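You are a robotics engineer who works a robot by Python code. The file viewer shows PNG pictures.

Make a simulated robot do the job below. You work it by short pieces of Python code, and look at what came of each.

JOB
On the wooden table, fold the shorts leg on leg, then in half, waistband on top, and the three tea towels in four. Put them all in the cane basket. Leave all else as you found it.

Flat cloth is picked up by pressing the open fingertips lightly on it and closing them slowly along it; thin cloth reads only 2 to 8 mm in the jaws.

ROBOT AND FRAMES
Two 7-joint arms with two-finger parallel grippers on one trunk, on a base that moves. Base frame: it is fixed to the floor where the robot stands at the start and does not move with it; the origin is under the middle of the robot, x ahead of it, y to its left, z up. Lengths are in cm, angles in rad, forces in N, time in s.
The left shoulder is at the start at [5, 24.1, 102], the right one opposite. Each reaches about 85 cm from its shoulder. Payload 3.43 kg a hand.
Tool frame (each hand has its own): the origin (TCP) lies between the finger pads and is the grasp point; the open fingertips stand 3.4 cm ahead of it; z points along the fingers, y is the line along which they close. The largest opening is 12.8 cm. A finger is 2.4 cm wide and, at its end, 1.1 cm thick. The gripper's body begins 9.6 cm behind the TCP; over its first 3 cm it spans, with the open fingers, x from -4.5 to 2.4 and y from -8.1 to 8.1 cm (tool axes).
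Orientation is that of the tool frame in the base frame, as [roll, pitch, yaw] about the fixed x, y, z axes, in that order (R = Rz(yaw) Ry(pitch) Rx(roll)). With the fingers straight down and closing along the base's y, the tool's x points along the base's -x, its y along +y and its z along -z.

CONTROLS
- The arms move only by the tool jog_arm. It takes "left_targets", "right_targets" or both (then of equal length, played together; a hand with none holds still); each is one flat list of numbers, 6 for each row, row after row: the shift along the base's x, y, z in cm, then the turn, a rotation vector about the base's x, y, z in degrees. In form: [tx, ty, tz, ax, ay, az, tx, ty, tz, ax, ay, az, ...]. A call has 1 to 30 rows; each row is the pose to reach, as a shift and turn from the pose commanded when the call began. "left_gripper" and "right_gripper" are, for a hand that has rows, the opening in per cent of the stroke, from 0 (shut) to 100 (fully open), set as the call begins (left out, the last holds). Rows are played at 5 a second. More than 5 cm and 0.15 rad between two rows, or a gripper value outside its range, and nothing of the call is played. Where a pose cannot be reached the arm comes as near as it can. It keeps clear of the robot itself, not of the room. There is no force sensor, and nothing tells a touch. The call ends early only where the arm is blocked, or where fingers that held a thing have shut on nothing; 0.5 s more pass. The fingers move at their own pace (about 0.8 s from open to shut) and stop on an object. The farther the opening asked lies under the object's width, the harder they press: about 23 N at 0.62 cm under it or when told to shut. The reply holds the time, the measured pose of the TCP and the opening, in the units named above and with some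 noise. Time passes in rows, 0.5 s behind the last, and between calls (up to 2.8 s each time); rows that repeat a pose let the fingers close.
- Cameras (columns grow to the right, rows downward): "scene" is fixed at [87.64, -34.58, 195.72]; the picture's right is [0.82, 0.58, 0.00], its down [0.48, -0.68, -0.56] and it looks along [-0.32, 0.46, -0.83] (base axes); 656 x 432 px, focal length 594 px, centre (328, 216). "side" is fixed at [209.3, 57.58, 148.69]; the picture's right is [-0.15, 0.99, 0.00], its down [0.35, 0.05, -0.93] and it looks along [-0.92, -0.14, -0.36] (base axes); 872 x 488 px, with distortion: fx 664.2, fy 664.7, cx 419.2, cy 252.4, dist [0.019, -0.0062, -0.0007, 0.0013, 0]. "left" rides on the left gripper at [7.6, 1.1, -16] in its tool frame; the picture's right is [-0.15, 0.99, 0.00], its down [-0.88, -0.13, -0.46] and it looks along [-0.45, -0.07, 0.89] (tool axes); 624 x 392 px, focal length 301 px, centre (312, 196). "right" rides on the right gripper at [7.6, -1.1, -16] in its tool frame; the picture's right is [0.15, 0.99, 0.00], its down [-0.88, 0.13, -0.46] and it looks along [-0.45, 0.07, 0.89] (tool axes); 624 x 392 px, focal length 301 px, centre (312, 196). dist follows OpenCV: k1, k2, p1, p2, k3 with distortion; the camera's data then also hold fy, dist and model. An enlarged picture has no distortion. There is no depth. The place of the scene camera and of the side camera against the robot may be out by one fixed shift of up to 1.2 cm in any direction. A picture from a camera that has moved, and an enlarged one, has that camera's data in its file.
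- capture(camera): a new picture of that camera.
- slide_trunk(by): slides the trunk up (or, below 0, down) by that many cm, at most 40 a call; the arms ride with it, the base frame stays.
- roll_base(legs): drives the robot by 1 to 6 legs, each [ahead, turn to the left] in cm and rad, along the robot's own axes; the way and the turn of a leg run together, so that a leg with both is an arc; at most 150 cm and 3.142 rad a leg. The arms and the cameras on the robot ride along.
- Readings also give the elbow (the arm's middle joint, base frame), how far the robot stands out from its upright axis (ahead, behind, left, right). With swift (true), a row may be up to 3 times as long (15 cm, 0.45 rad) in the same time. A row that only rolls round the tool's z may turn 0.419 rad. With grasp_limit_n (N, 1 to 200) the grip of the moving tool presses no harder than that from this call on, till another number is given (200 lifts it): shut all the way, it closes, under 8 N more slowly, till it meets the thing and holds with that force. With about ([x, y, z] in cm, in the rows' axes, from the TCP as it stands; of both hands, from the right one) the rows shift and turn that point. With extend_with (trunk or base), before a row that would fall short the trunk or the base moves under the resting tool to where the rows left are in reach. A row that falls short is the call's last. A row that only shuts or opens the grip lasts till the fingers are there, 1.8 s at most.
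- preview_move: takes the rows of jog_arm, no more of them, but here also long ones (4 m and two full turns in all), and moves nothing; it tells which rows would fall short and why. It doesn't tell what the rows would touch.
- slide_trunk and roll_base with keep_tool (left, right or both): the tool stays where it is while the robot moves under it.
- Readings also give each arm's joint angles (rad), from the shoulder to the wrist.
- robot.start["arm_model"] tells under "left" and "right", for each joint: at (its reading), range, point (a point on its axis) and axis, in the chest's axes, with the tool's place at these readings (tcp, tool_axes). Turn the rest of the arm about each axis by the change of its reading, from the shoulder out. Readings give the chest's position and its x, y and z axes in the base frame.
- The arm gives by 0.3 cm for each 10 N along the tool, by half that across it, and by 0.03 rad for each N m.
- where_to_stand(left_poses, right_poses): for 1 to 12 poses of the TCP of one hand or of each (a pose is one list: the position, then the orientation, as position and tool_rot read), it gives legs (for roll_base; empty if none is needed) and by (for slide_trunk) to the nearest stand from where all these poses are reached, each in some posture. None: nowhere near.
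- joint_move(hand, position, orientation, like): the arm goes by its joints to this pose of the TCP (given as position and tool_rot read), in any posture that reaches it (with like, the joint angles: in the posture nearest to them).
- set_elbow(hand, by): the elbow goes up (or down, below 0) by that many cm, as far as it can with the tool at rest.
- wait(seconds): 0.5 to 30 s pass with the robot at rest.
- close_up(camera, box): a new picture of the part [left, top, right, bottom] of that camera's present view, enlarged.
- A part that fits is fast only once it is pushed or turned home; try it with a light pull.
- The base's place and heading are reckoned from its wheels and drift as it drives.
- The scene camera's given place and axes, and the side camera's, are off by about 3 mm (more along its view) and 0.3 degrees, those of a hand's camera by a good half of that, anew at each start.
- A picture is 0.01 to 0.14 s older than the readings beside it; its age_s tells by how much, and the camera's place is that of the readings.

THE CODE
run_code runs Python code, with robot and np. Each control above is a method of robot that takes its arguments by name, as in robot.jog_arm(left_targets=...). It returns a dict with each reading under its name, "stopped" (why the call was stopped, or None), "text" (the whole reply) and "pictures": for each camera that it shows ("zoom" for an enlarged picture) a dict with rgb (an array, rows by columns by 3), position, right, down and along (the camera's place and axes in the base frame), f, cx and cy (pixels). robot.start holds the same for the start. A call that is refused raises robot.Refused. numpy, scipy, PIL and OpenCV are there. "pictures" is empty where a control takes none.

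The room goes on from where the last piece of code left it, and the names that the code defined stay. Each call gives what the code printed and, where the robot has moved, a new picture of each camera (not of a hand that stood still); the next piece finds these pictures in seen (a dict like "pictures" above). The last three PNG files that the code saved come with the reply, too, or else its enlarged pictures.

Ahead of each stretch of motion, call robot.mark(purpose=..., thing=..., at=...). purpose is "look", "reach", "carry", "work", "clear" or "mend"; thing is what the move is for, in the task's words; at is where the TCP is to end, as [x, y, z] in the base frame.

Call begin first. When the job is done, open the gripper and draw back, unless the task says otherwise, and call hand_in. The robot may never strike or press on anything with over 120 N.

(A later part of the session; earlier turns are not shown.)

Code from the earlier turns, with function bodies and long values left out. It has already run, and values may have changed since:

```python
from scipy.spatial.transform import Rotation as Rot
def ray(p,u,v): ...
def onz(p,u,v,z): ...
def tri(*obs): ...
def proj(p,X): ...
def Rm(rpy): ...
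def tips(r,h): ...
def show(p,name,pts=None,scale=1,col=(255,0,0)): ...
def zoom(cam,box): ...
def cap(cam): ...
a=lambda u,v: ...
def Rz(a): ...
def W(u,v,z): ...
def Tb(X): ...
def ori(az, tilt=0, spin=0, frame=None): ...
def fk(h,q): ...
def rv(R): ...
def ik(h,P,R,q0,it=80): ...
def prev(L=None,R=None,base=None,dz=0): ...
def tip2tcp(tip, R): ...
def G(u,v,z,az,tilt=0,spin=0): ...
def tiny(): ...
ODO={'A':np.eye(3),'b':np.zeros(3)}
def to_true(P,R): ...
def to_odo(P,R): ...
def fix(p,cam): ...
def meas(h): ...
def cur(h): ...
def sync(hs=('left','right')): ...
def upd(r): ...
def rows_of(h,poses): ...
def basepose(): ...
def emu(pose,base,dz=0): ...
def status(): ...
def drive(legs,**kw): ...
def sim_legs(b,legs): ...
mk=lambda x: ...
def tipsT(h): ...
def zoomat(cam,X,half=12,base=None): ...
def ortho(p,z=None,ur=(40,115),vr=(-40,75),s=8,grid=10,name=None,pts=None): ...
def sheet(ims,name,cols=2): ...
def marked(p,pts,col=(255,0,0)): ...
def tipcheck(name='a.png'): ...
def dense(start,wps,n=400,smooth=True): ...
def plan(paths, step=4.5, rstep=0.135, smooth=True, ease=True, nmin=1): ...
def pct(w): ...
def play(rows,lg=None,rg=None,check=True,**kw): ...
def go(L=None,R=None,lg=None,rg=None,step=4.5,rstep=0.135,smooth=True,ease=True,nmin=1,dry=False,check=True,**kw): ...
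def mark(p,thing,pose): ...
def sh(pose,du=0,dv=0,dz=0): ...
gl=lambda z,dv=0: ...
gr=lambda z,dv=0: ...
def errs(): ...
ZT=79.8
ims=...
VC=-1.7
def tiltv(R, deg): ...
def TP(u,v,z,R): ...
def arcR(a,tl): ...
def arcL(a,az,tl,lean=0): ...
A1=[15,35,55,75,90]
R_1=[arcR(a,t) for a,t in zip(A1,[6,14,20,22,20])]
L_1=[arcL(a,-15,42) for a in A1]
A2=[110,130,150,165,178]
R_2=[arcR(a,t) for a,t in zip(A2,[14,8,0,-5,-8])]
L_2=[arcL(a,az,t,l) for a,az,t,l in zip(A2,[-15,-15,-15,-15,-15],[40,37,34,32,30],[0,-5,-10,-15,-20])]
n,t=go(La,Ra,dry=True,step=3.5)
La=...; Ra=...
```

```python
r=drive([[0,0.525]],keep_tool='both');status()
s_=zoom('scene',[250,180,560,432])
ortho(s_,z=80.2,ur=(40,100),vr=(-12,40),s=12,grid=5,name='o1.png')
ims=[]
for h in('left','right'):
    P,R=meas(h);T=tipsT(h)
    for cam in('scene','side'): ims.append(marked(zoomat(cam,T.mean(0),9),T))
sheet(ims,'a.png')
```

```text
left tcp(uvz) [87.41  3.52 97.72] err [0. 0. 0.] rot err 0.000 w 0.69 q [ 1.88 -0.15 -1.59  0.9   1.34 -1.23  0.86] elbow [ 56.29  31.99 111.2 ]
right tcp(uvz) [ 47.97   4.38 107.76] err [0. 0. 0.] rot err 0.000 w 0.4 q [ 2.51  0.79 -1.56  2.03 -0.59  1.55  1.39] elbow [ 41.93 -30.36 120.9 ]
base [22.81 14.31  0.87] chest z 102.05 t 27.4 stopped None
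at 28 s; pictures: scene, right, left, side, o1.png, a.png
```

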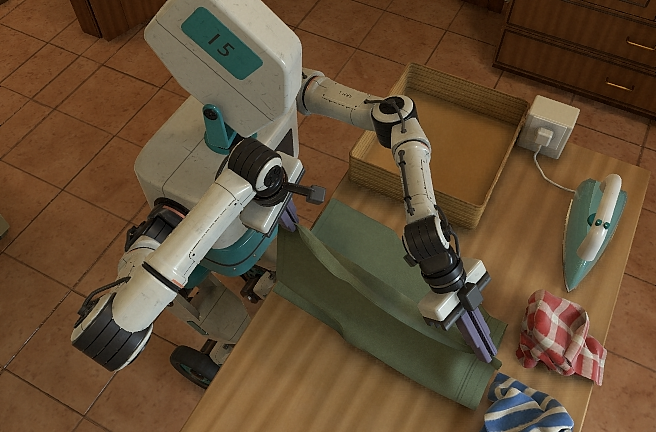

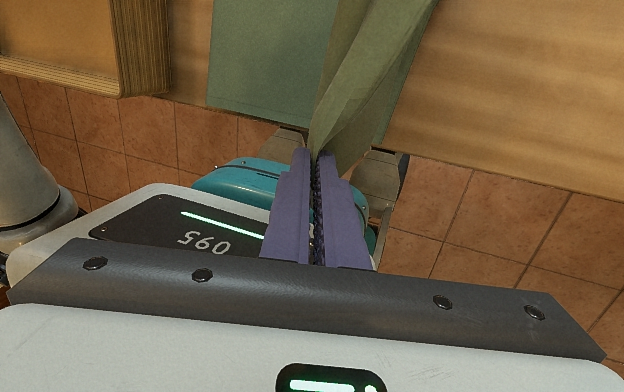

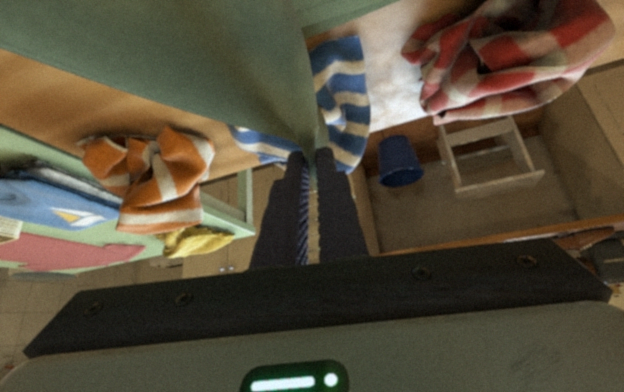

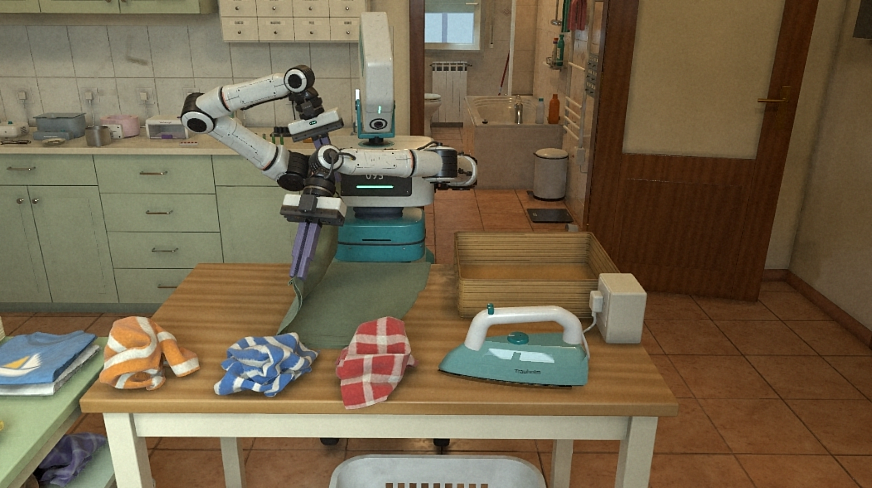

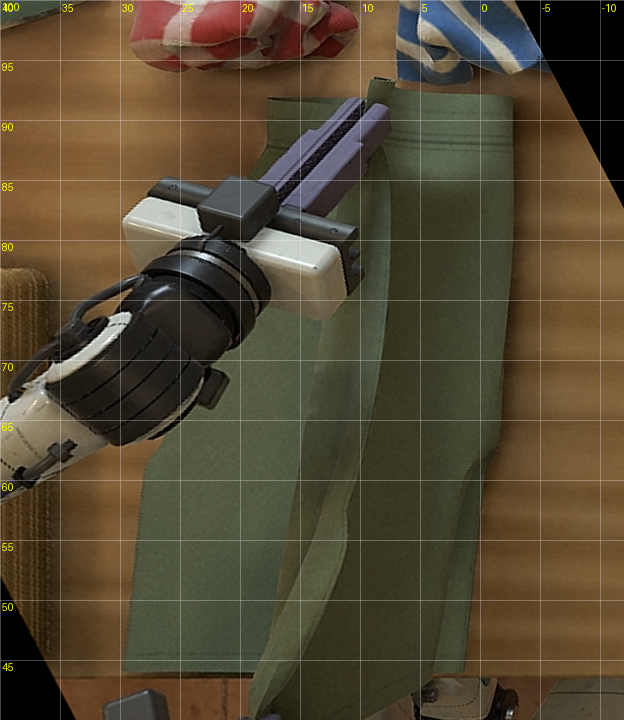

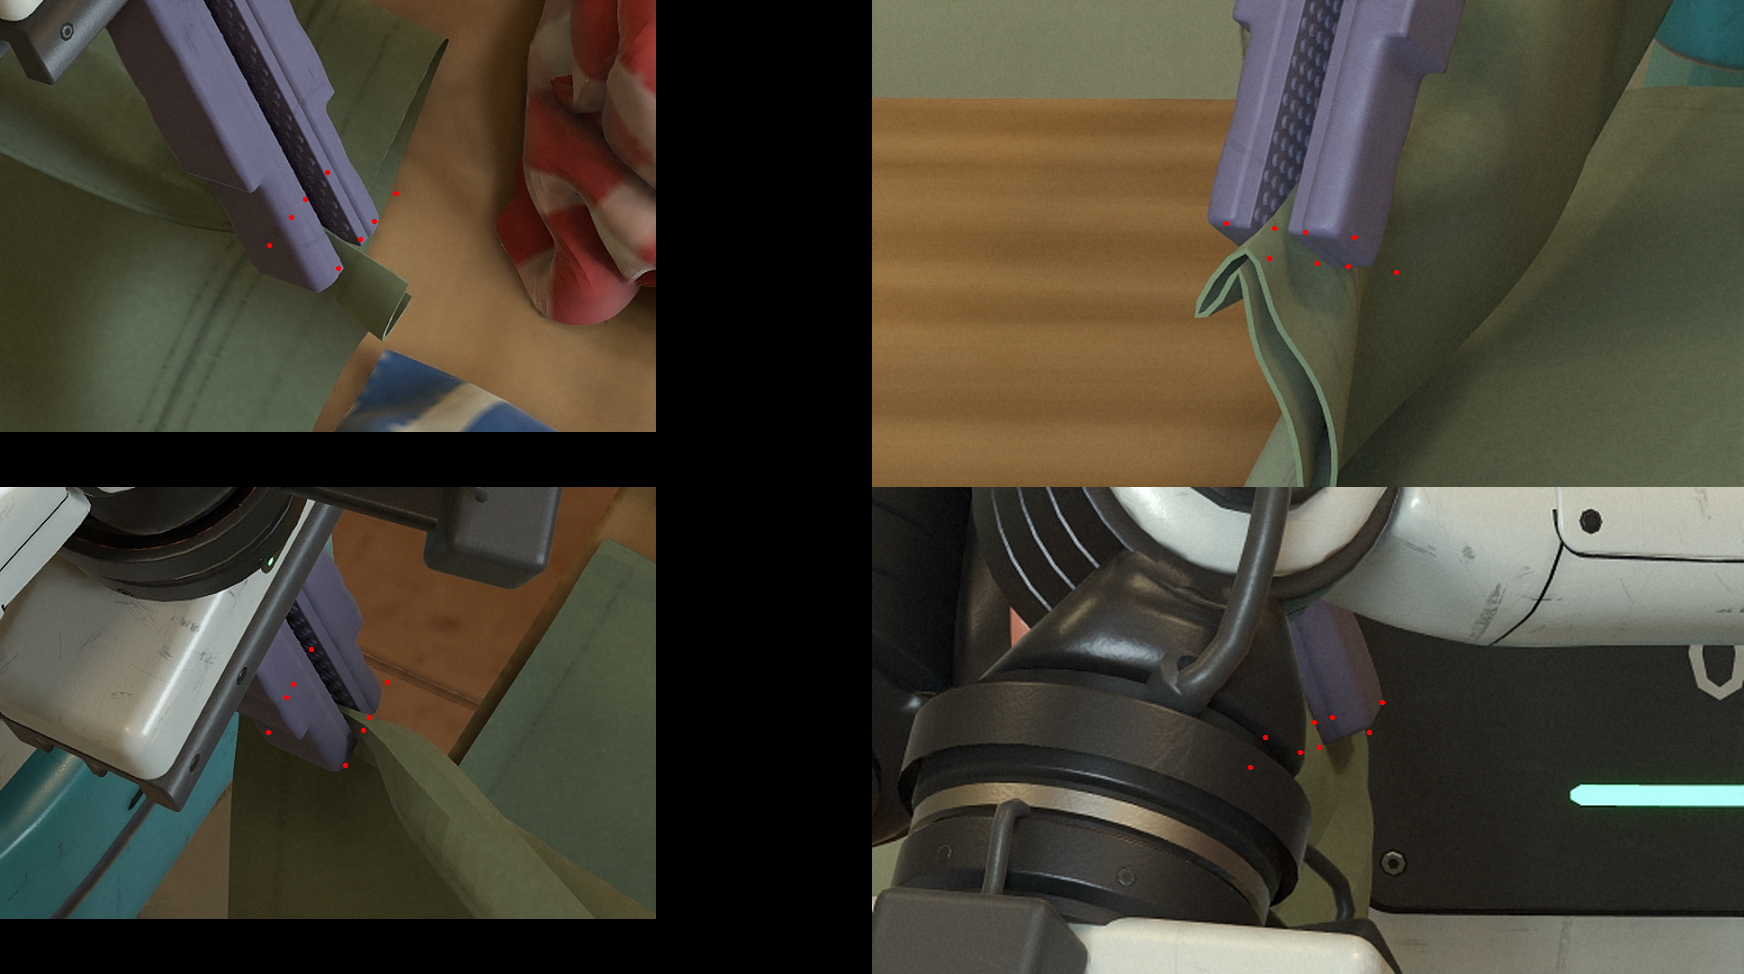

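```python
def adjust(du,dv,deg=0):
    b=basepose();B=W(b[0],b[1],0);C=Rz(np.radians(deg))
    ODO['A']=C@ODO['A'];ODO['b']=C@(ODO['b']-B)+B+W(du,dv,0)
adjust(0,0,-0.45)
A2=[125,145,162,178]
R_2=[arcR(a,t) for a,t in zip(A2,[10,2,-6,-12])];L_2=[arcL(a,-15,t,l) for a,t,l in zip(A2,[37,34,32,30],[-4,-10,-16,-22])]
n,t=go(L_2,R_2,dry=True,step=3.2);print(n,t)
mark('work','shorts',L_2[-1])
go(L_2,R_2,step=3.2);status()
s_=zoom('scene',[250,180,560,432])
ortho(s_,z=80.5,ur=(40,100),vr=(-12,40),s=12,grid=5,name='o1.png')
show(zoomat('side',W(70,15,85),30),'a.png')
```

```text
12 every row is in reach
left tcp(uvz) [87.77 14.35 85.18] err [0.01 0.04 0.05] rot err 0.003 w 0.66 q [ 1.57  0.38 -1.53  1.32  1.39 -0.9   0.83] elbow [ 56.97  47.91 101.9 ]
right tcp(uvz) [47.81 24.99 85.43] err [ 0.01 -0.01 -0.03] rot err 0.005 w 0.4 q [ 1.91 -0.29 -1.59  1.61 -1.18  1.64  1.89] elbow [ 55.16   0.91 111.7 ]
base [22.81 14.31  0.42] chest z 102.01 t 31.7 stopped None
at 32 s; pictures: scene, right, left, side, o1.png, a.png
```

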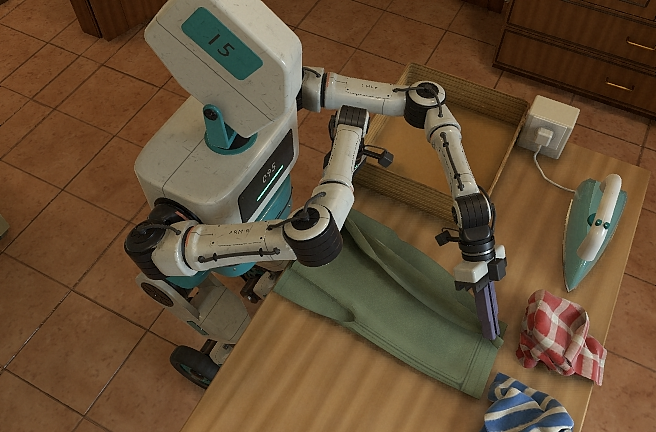

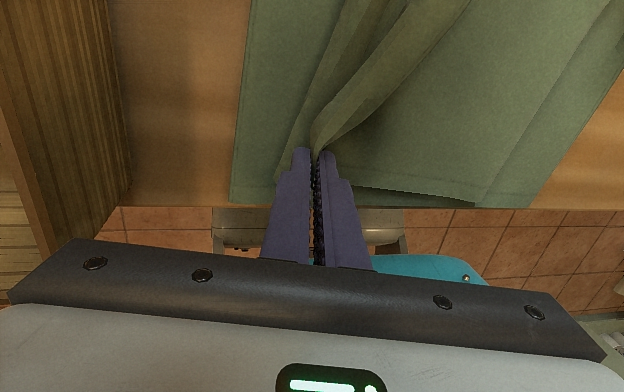

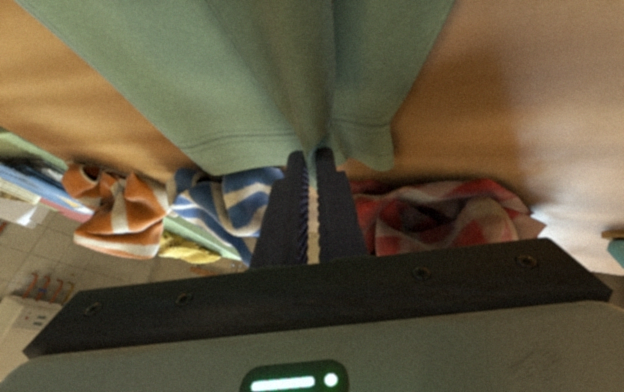

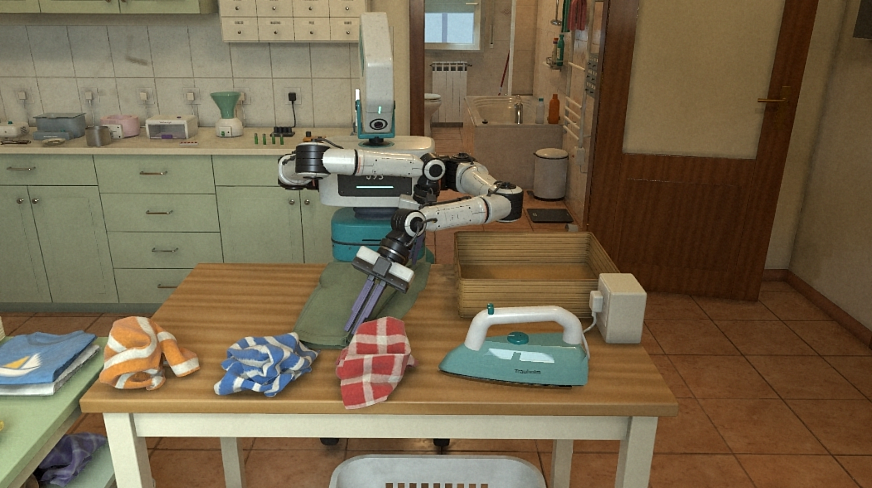

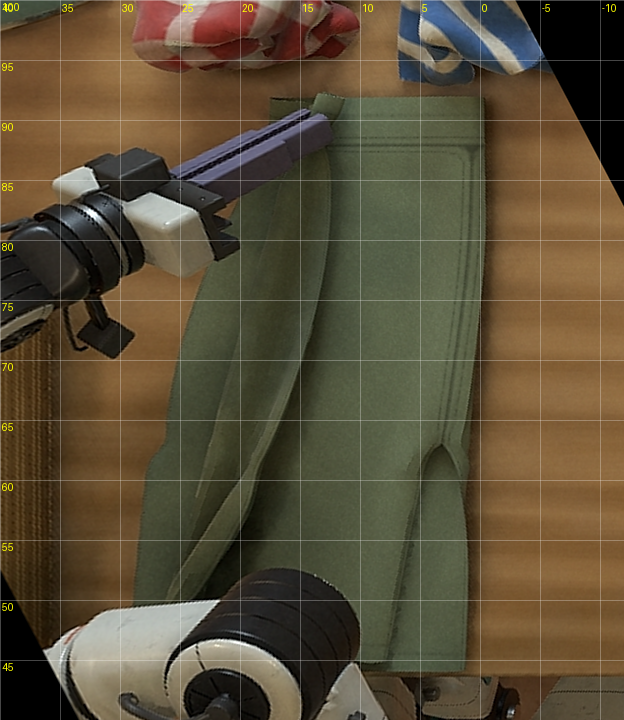

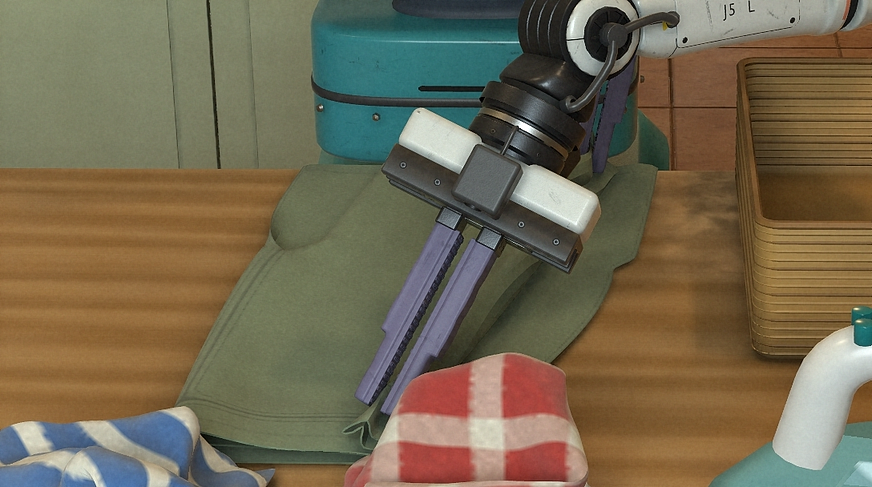

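```python
show(zoom('scene',[265,215,425,340]),'a.png',scale=1.5)
show(zoom('right',[200,0,624,266]),'b.png',scale=1.5)
show(zoomat('side',W(60,8,82),14),'c.png')
```

```text
at 32 s; pictures: a.png, b.png, c.png
```

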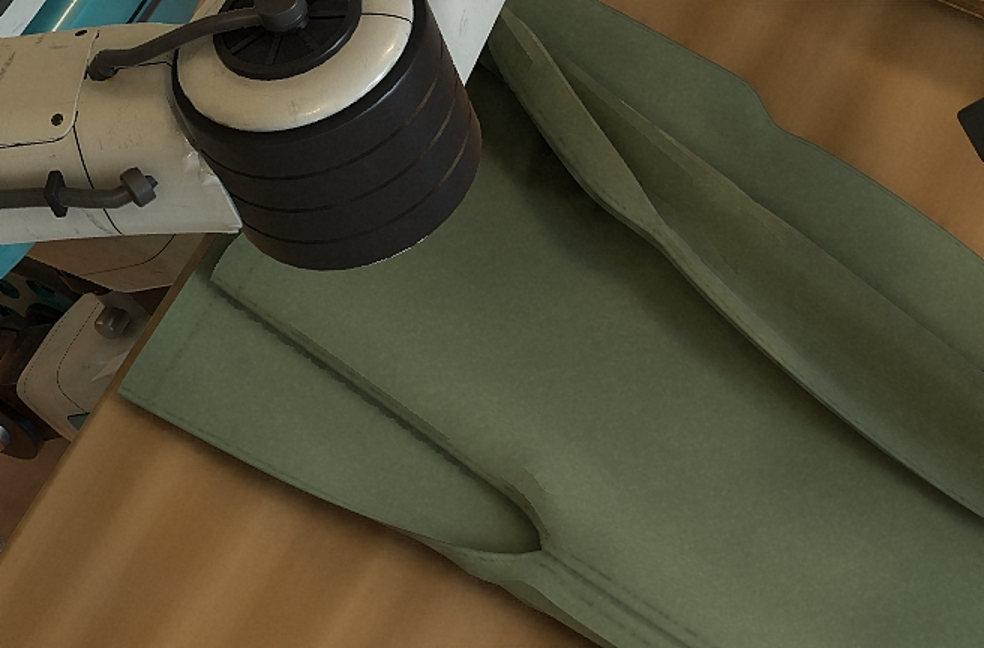

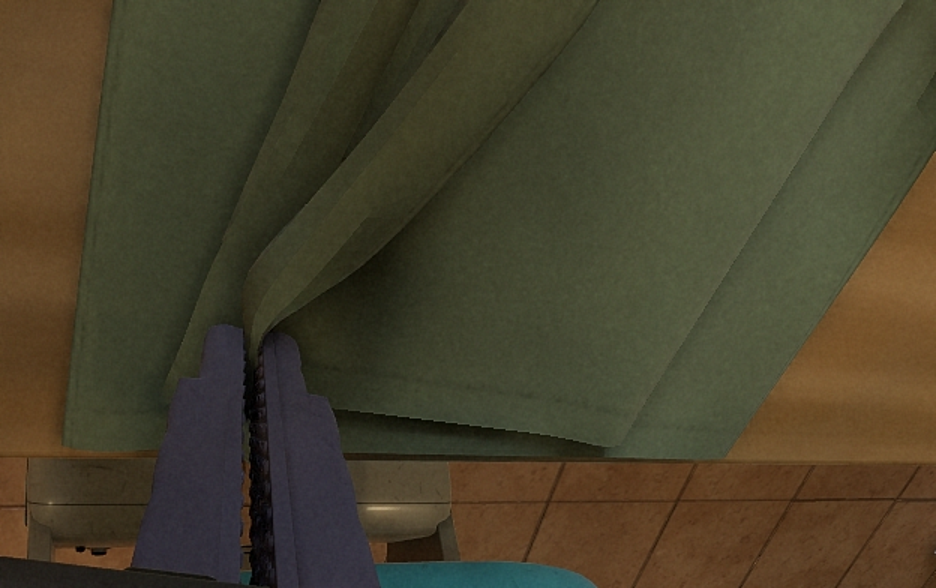

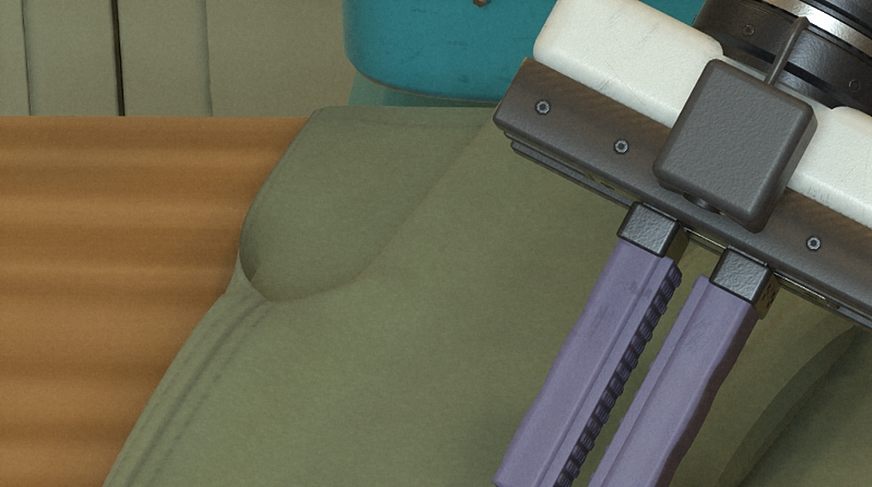

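```python
pR=lambda v,h,tl:TP(47.8,v,ZT+0.4+h,tiltv(ori(0),tl))
pL=lambda v,h,tl=40,lean=0,az=-15:TP(89.4,v,ZT+1.2+h,tiltv(ori(az,tl,180),lean))
Rb=[pR(16,12,0),pR(6,22,12),pR(-2,26,20)];Lb=[pL(8,7,34,-12),pL(2.5,12,40,-4),pL(-2,14,43,0,-17)]
print(go(Lb,Rb,dry=True))
mark('mend','shorts',Lb[-1])
go(Lb,Rb,step=4);status()
show(zoom('scene',[250,180,530,420]),'a.png',scale=1.5)
show(zoomat('side',W(70,3,90),26),'b.png')
```

```text
(10, 'every row is in reach')
left tcp(uvz) [87.07 -1.37 97.5 ] err [-0.12 -0.04  0.01] rot err 0.002 w 0.68 q [ 1.85 -0.26 -1.57  0.81  1.27 -1.18  0.85] elbow [ 55.89  28.57 110.2 ]
right tcp(uvz) [ 47.77  -3.15 109.37] err [-0.03  0.02 -0.02] rot err 0.003 w 0.4 q [ 1.98  0.91 -0.87  2.03 -0.7   1.91  1.56] elbow [ 46.03 -33.36 111.3 ]
base [22.81 14.31  0.42] chest z 102.05 t 34.3 stopped None
at 35 s; pictures: scene, right, left, side, a.png, b.png
```

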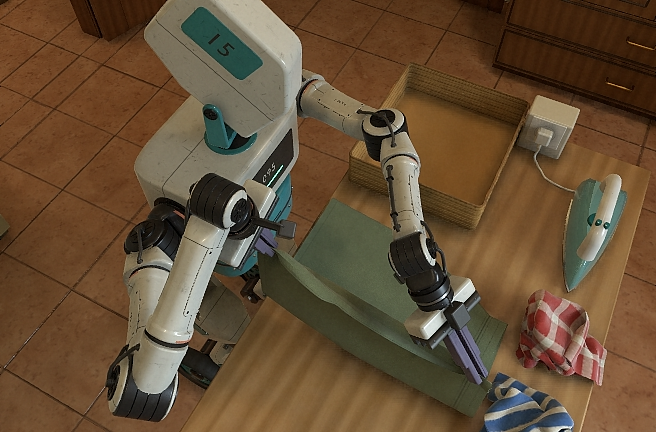

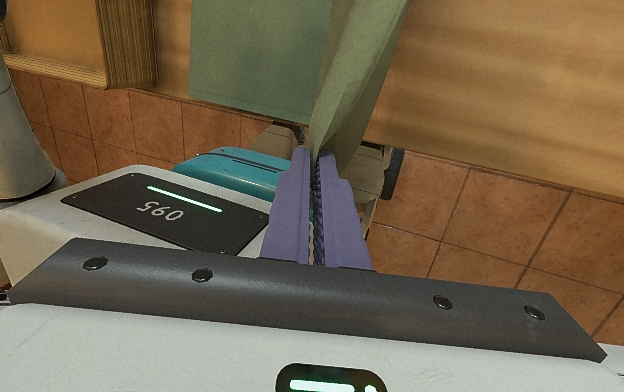

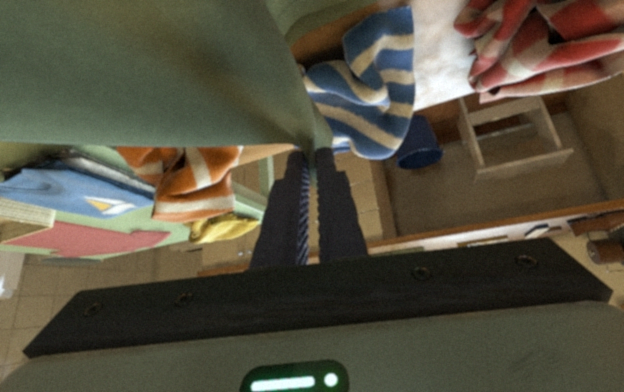

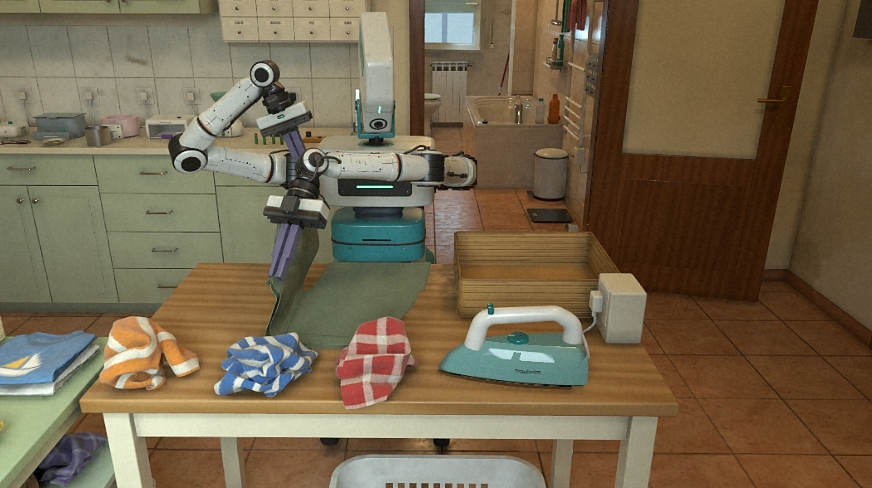

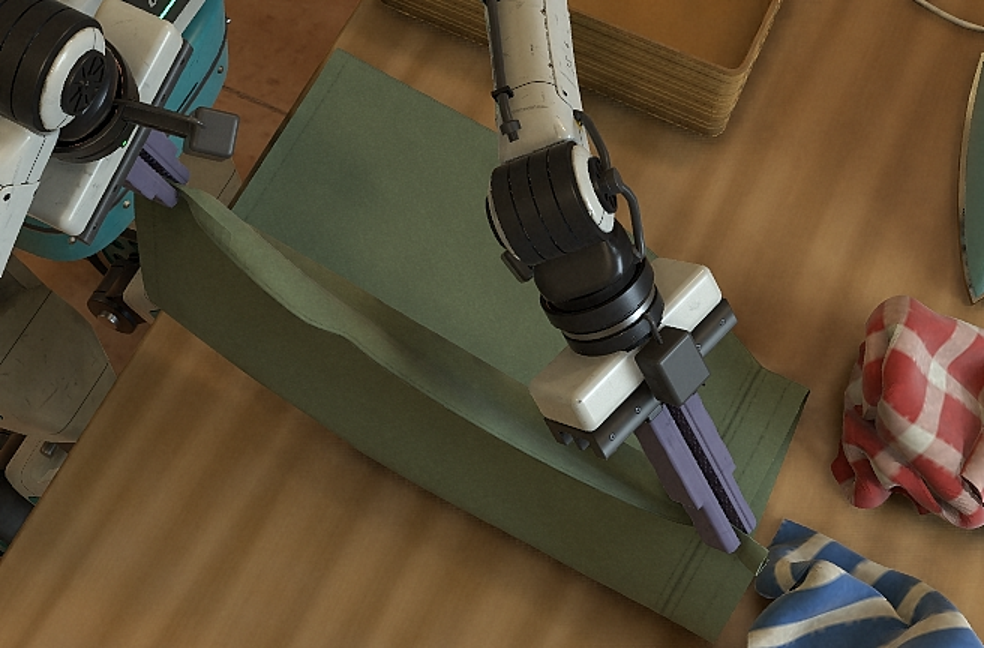

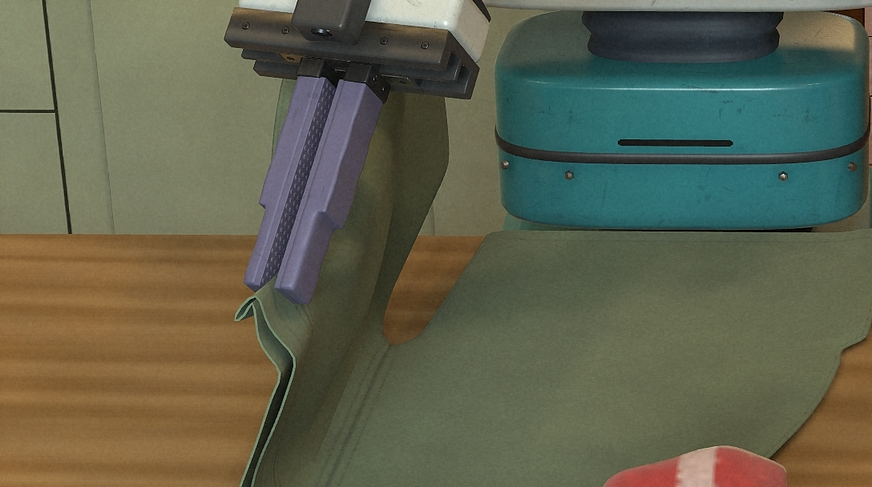

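```python
Rb=[pR(1.2,22.5,17),pR(4,19.2,14),pR(12,11.0,3),pR(20,4.0,-10),pR(24.2,1.6,-17)]
Lb=[pL(-0.7,12.3,42,0,-17),pL(1.0,10.5,41,-3,-16),pL(5.6,6.2,37,-12),pL(10.3,2.5,32,-24),pL(12.9,1.0,29,-31)]
print(go(Lb,Rb,dry=True,step=3))
mark('work','shorts',Lb[-1])
go(Lb,Rb,step=3);status()
s_=zoom('scene',[250,180,560,432])
ortho(s_,z=80.8,ur=(40,100),vr=(-12,40),s=12,grid=5,name='o1.png')
show(zoomat('side',W(70,15,85),30),'a.png')
```

```text
(14, "right hand would fall short: row 14 (row 14: the arm would meet the robot's body; short by 1.5 cm and 0.035 rad; no clear posture reaches the last pose from here; it does with the tool turned by [0.524, 0.07, 0.0] rad about the base axes; with extend_with the robot looks for a place from which the rows are in reach)")
Traceback (most recent call last):
  File "code22", line 5, in <module>
    go(Lb,Rb,step=3);status()
    ~~^^^^^^^^^^^^^^
  File "code13", line 49, in go
    return play(rows,lg,rg,check,**kw)
  File "code13", line 33, in play
    if 'every row is in reach' not in t: raise RuntimeError('preview: '+t)
                                         ^^^^^^^^^^^^^^^^^^^^^^^^^^^^^^^^^
RuntimeError: preview: right hand would fall short: row 14 (row 14: the arm would meet the robot's body; short by 1.5 cm and 0.035 rad; no clear posture reaches the last pose from here; it does with the tool turned by [0.524, 0.07, 0.0] rad about the base axes; with extend_with the robot looks for a place from which the rows are in reach)
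at 37 s; pictures: scene, side
```

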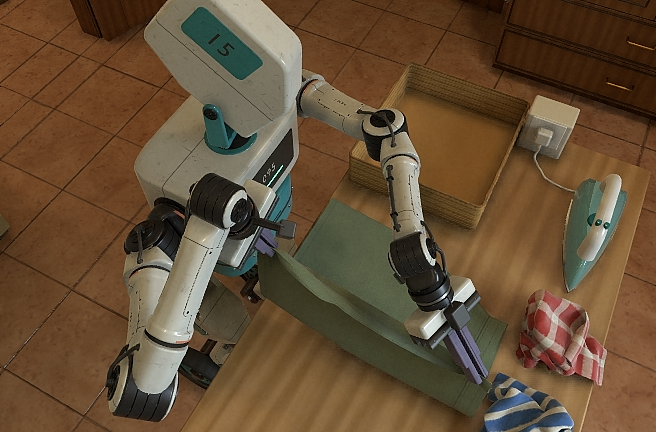

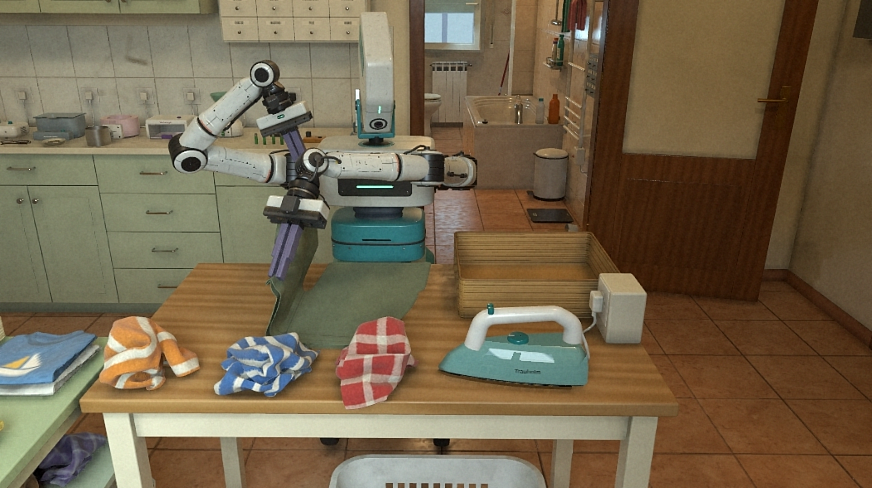

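```python
Rb=[pR(1.2,22.5,17),pR(4,19.2,14),pR(12,11.0,4),pR(20,4.0,-6),pR(24.2,1.6,-11)]
mark('work','shorts',Lb[-1])
go(Lb,Rb,step=3);status()
s_=zoom('scene',[250,180,560,432])
ortho(s_,z=80.8,ur=(40,100),vr=(-12,40),s=12,grid=5,name='o1.png')
show(zoomat('side',W(70,15,85),30),'a.png')
```

```text
left tcp(uvz) [87.76 14.75 84.39] err [-0.04 -0.04  0.06] rot err 0.006 w 0.66 q [ 1.49  0.45 -1.49  1.34  1.46 -0.78  0.78] elbow [56.15 49.94 99.9 ]
right tcp(uvz) [47.8  24.82 85.15] err [ 0.   -0.03  0.01] rot err 0.006 w 0.4 q [ 1.87 -0.27 -1.57  1.64 -1.23  1.65  1.91] elbow [ 55.69   0.43 110.9 ]
base [22.81 14.31  0.42] chest z 102.17 t 40.2 stopped None
at 40 s; pictures: scene, right, left, side, o1.png, a.png
```

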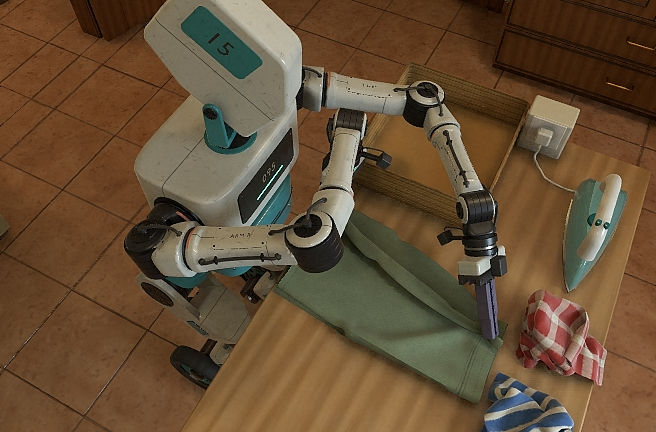

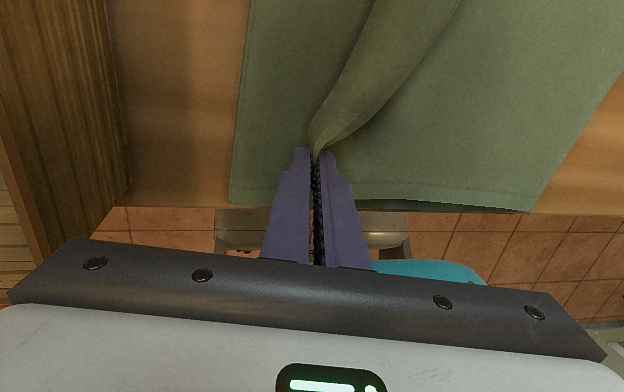

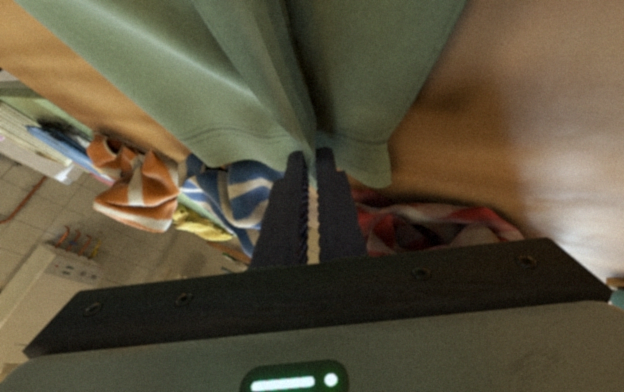

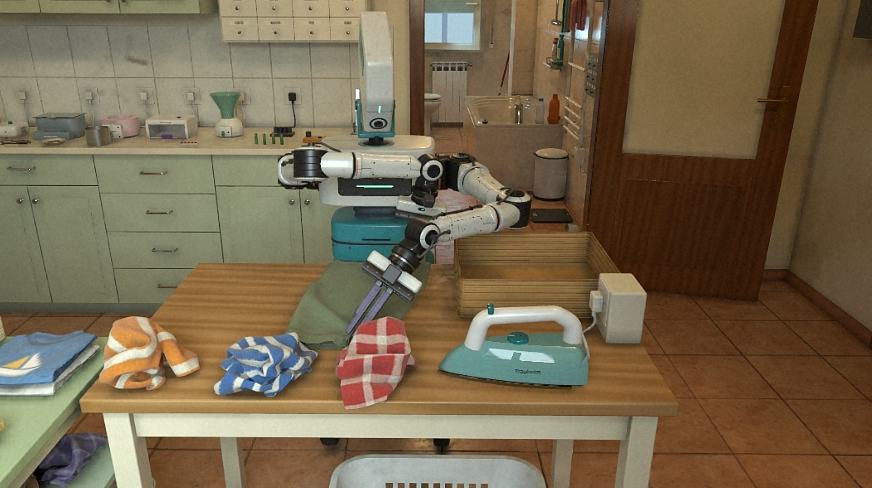

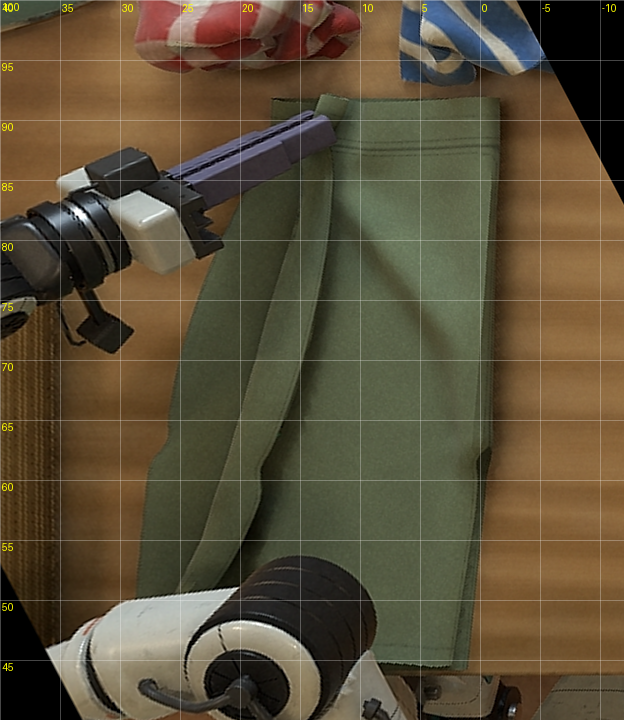

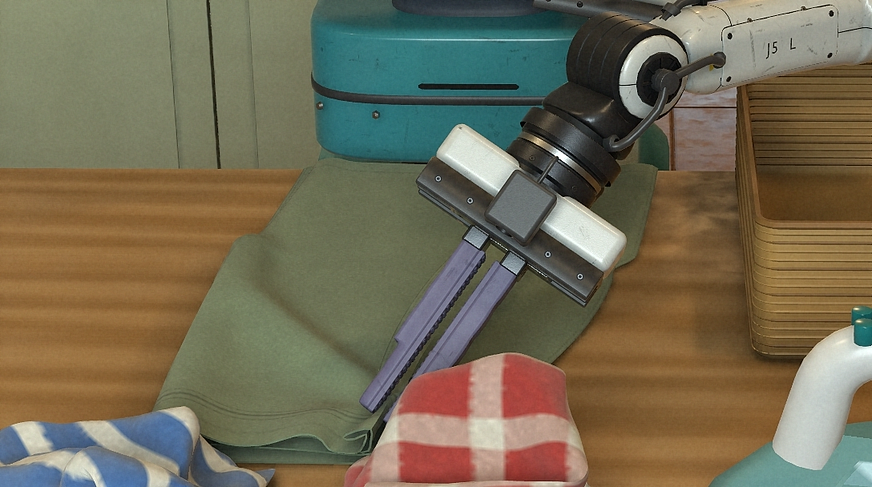

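```python
Rb=[pR(24.4,1.9,-9),pR(25.5,2.0,-3),pR(30,2.2,8),pR(31,6,14)]
Lb=[pL(13.2,1.7,29,-27),pL(14.5,1.9,29,-20),pL(19.5,2.0,29,-10),pL(21,6,29,-4)]
print(go(Lb,Rb,dry=True,step=2.2,rstep=0.07))
mark('clear','shorts',Lb[-1])
go(Lb[:1],Rb[:1],lg=3.2,rg=3.2,nmin=2)
a_=zoom('scene',[250,180,560,432])
go(Lb[1:],Rb[1:],step=2.5);status()
s_=zoom('scene',[250,180,560,432])
sheet([ortho(a_,z=80.8,ur=(40,100),vr=(-12,40),s=12,grid=5),ortho(s_,z=80.8,ur=(40,100),vr=(-12,40),s=12,grid=5)],'o1.png')
show(zoomat('side',W(70,15,85),30),'a.png')
```

```text
(9, 'every row is in reach')
left tcp(uvz) [87.74 21.68 89.94] err [-0.07  0.05  0.  ] rot err 0.005 w 3.16 q [ 1.75  0.38 -1.59  1.28  1.45 -1.21  0.68] elbow [ 56.39  48.09 107.2 ]
right tcp(uvz) [47.77 30.2  89.49] err [-0.03  0.03 -0.01] rot err 0.006 w 3.2 q [ 1.85 -0.13 -1.43  1.79 -1.37  1.39  1.96] elbow [ 57.    -3.99 110.69]
base [22.81 14.31  0.42] chest z 102.01 t 43.5 stopped None
at 43 s; pictures: scene, right, left, side, o1.png, a.png
```

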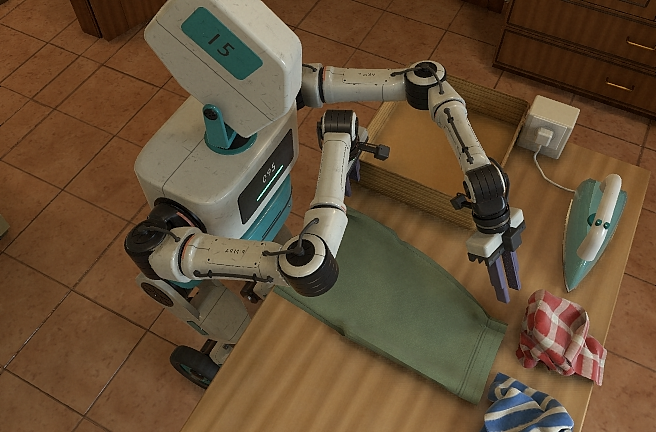

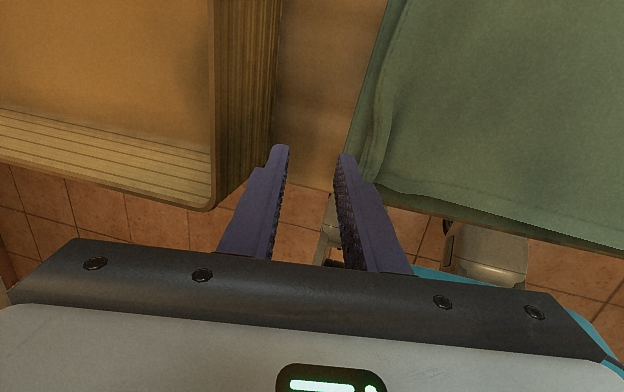

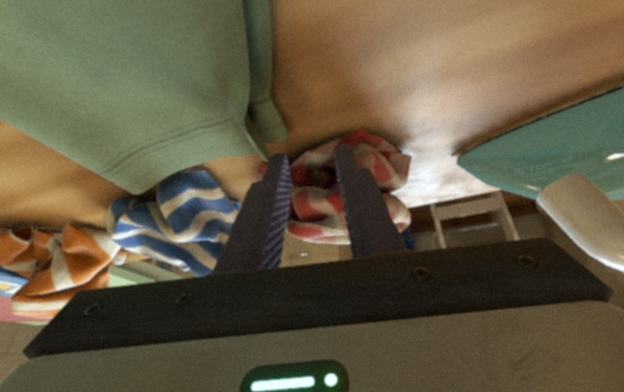

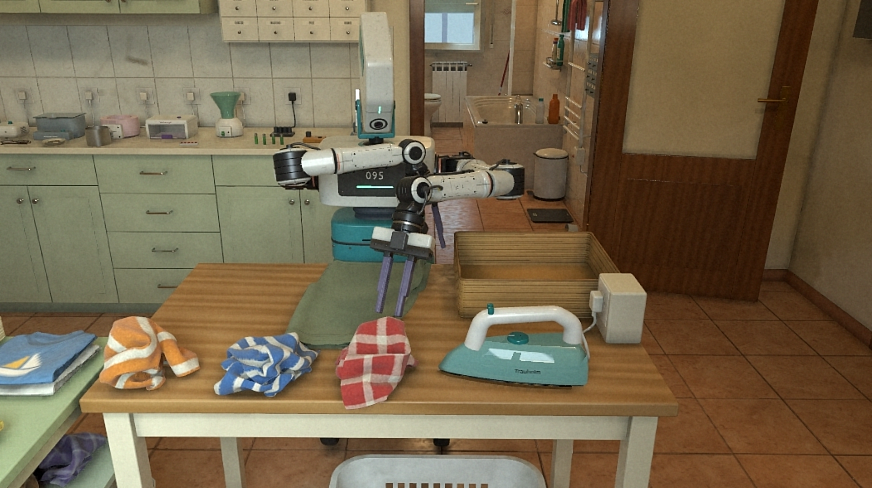

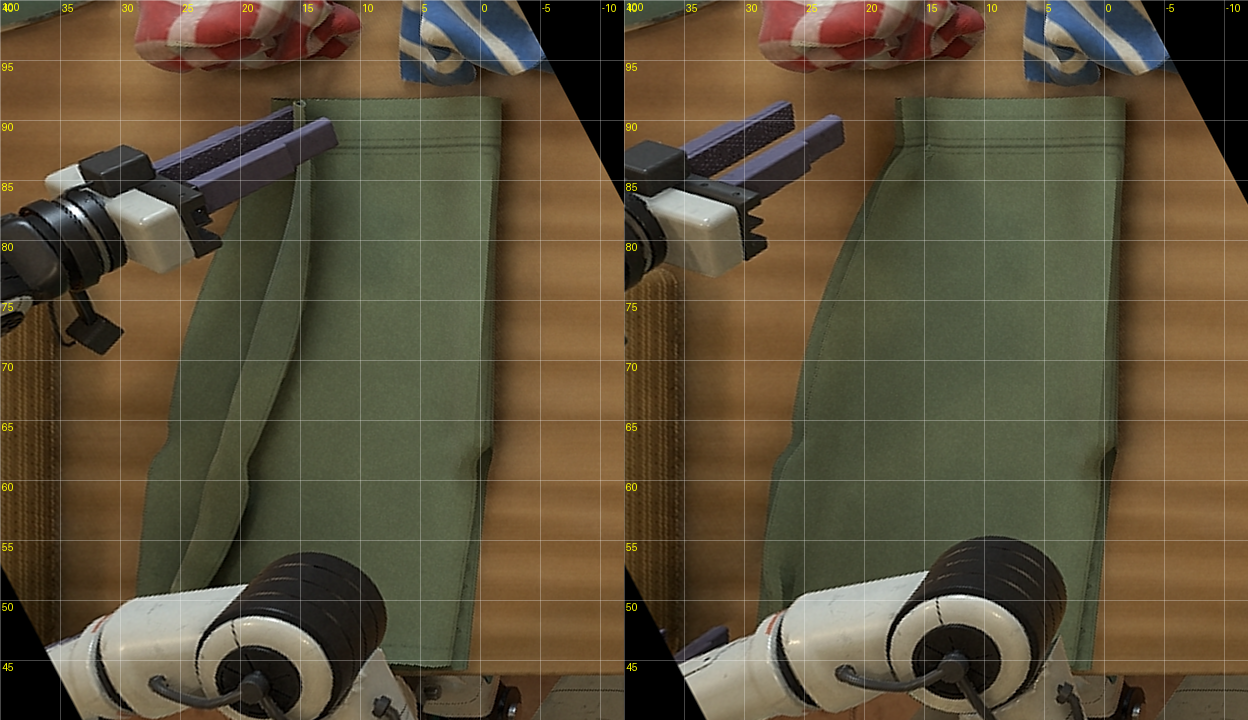

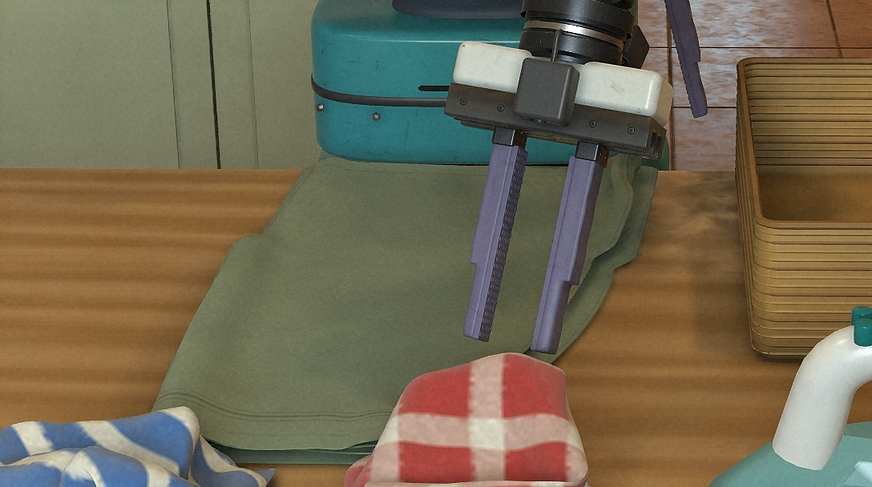

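```python
def rotu(deg): return Rot.from_rotvec(W(1,0,0)*np.radians(deg)).as_matrix()   # + : fingers point more to +v
def rotv(deg): return Rot.from_rotvec(-W(0,1,0)*np.radians(deg)).as_matrix()  # + : fingers point more to +u
def O(h,cam,tu=0,tv=0):
    # vertical hand with its camera toward azimuth cam, then fingers pointed tu deg to +u and tv deg to +v
    return rotv(tu)@rotu(tv)@ori(cam)
def turned(pose,deg):
    b=basepose();B=W(b[0],b[1],0);C=Rz(np.radians(deg));return C@(pose[0]-B)+B,C@pose[1]
b=(22.81,14.31,14)
Rpre=TP(87,8.5,90,O('right',90,-3,8));Lpre=TP(60,31,96,O('left',100,-5,-8))
Rg=TP(89.3,9,80.2,O('right',90,-7,8))
Rend=[TP(68,9,98,O('right',90,0,8)),TP(50,9,83,O('right',90,-10,8)),TP(44,9,84,O('right',90,-28,8))]
Rm_=TP(62,12,92,O('right',40,0,10));Lm=TP(76,30,94,O('left',135,15,-5))
print(prev([turned(Lm,13.6),Lpre,Lpre,Lpre,Lpre,Lpre],[turned(Rm_,13.6),Rpre,Rg]+Rend,b))
L=[Lm,turned(Lpre,-13.6)];R=[Rm_,turned(Rpre,-13.6)]
print(go(L,R,dry=True));tiny()
```

```text
every row is in reach
(14, 'every row is in reach')
at 43 s; pictures: scene, side, t.png
```

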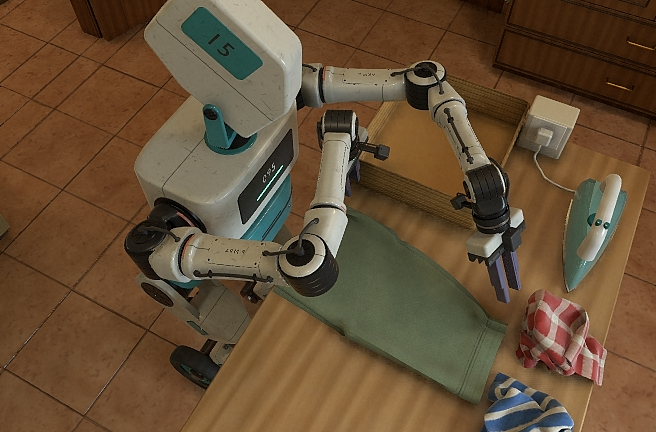

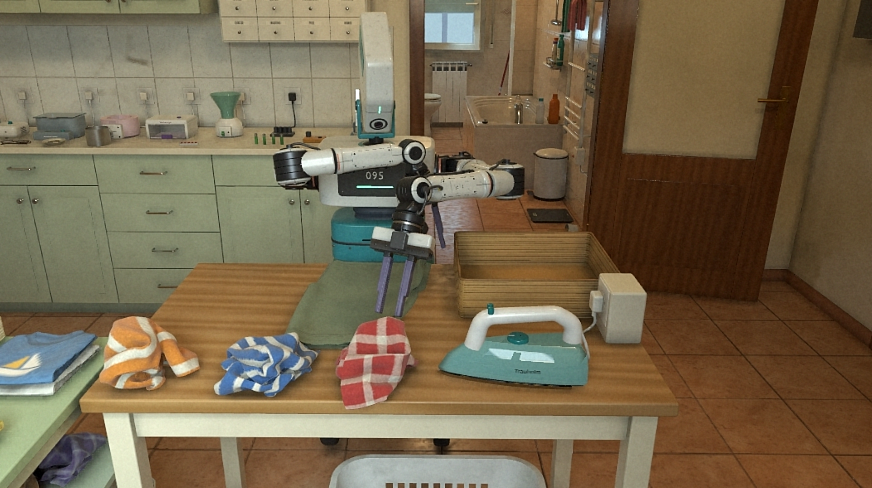

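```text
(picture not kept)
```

```python
mark('reach','shorts',Rpre)
go(L,R,lg=8,rg=6.6)
drive([[0,np.radians(13.6)]]);status()
tipcheck()
ortho(cap('right'),z=80.8,ur=(72,104),vr=(-10,28),s=16,grid=2,name='o1.png')
```

```text
left tcp(uvz) [60.2  31.35 99.31] err [0. 0. 0.] rot err 0.000 w 8.03 q [ 1.94  0.46 -1.4   1.58  2.08 -1.82 -0.38] elbow [ 44.59  56.81 112.5 ]
right tcp(uvz) [87.09  7.92 93.4 ] err [0. 0. 0.] rot err 0.000 w 6.6 q [ 1.77  0.36 -1.4   0.72 -1.48  1.83 -0.91] elbow [ 63.62 -10.07 108.1 ]
base [22.4  14.19 13.94] chest z 101.99 t 48.0 stopped None
at 48 s; pictures: scene, right, left, side, a.png, o1.png
```

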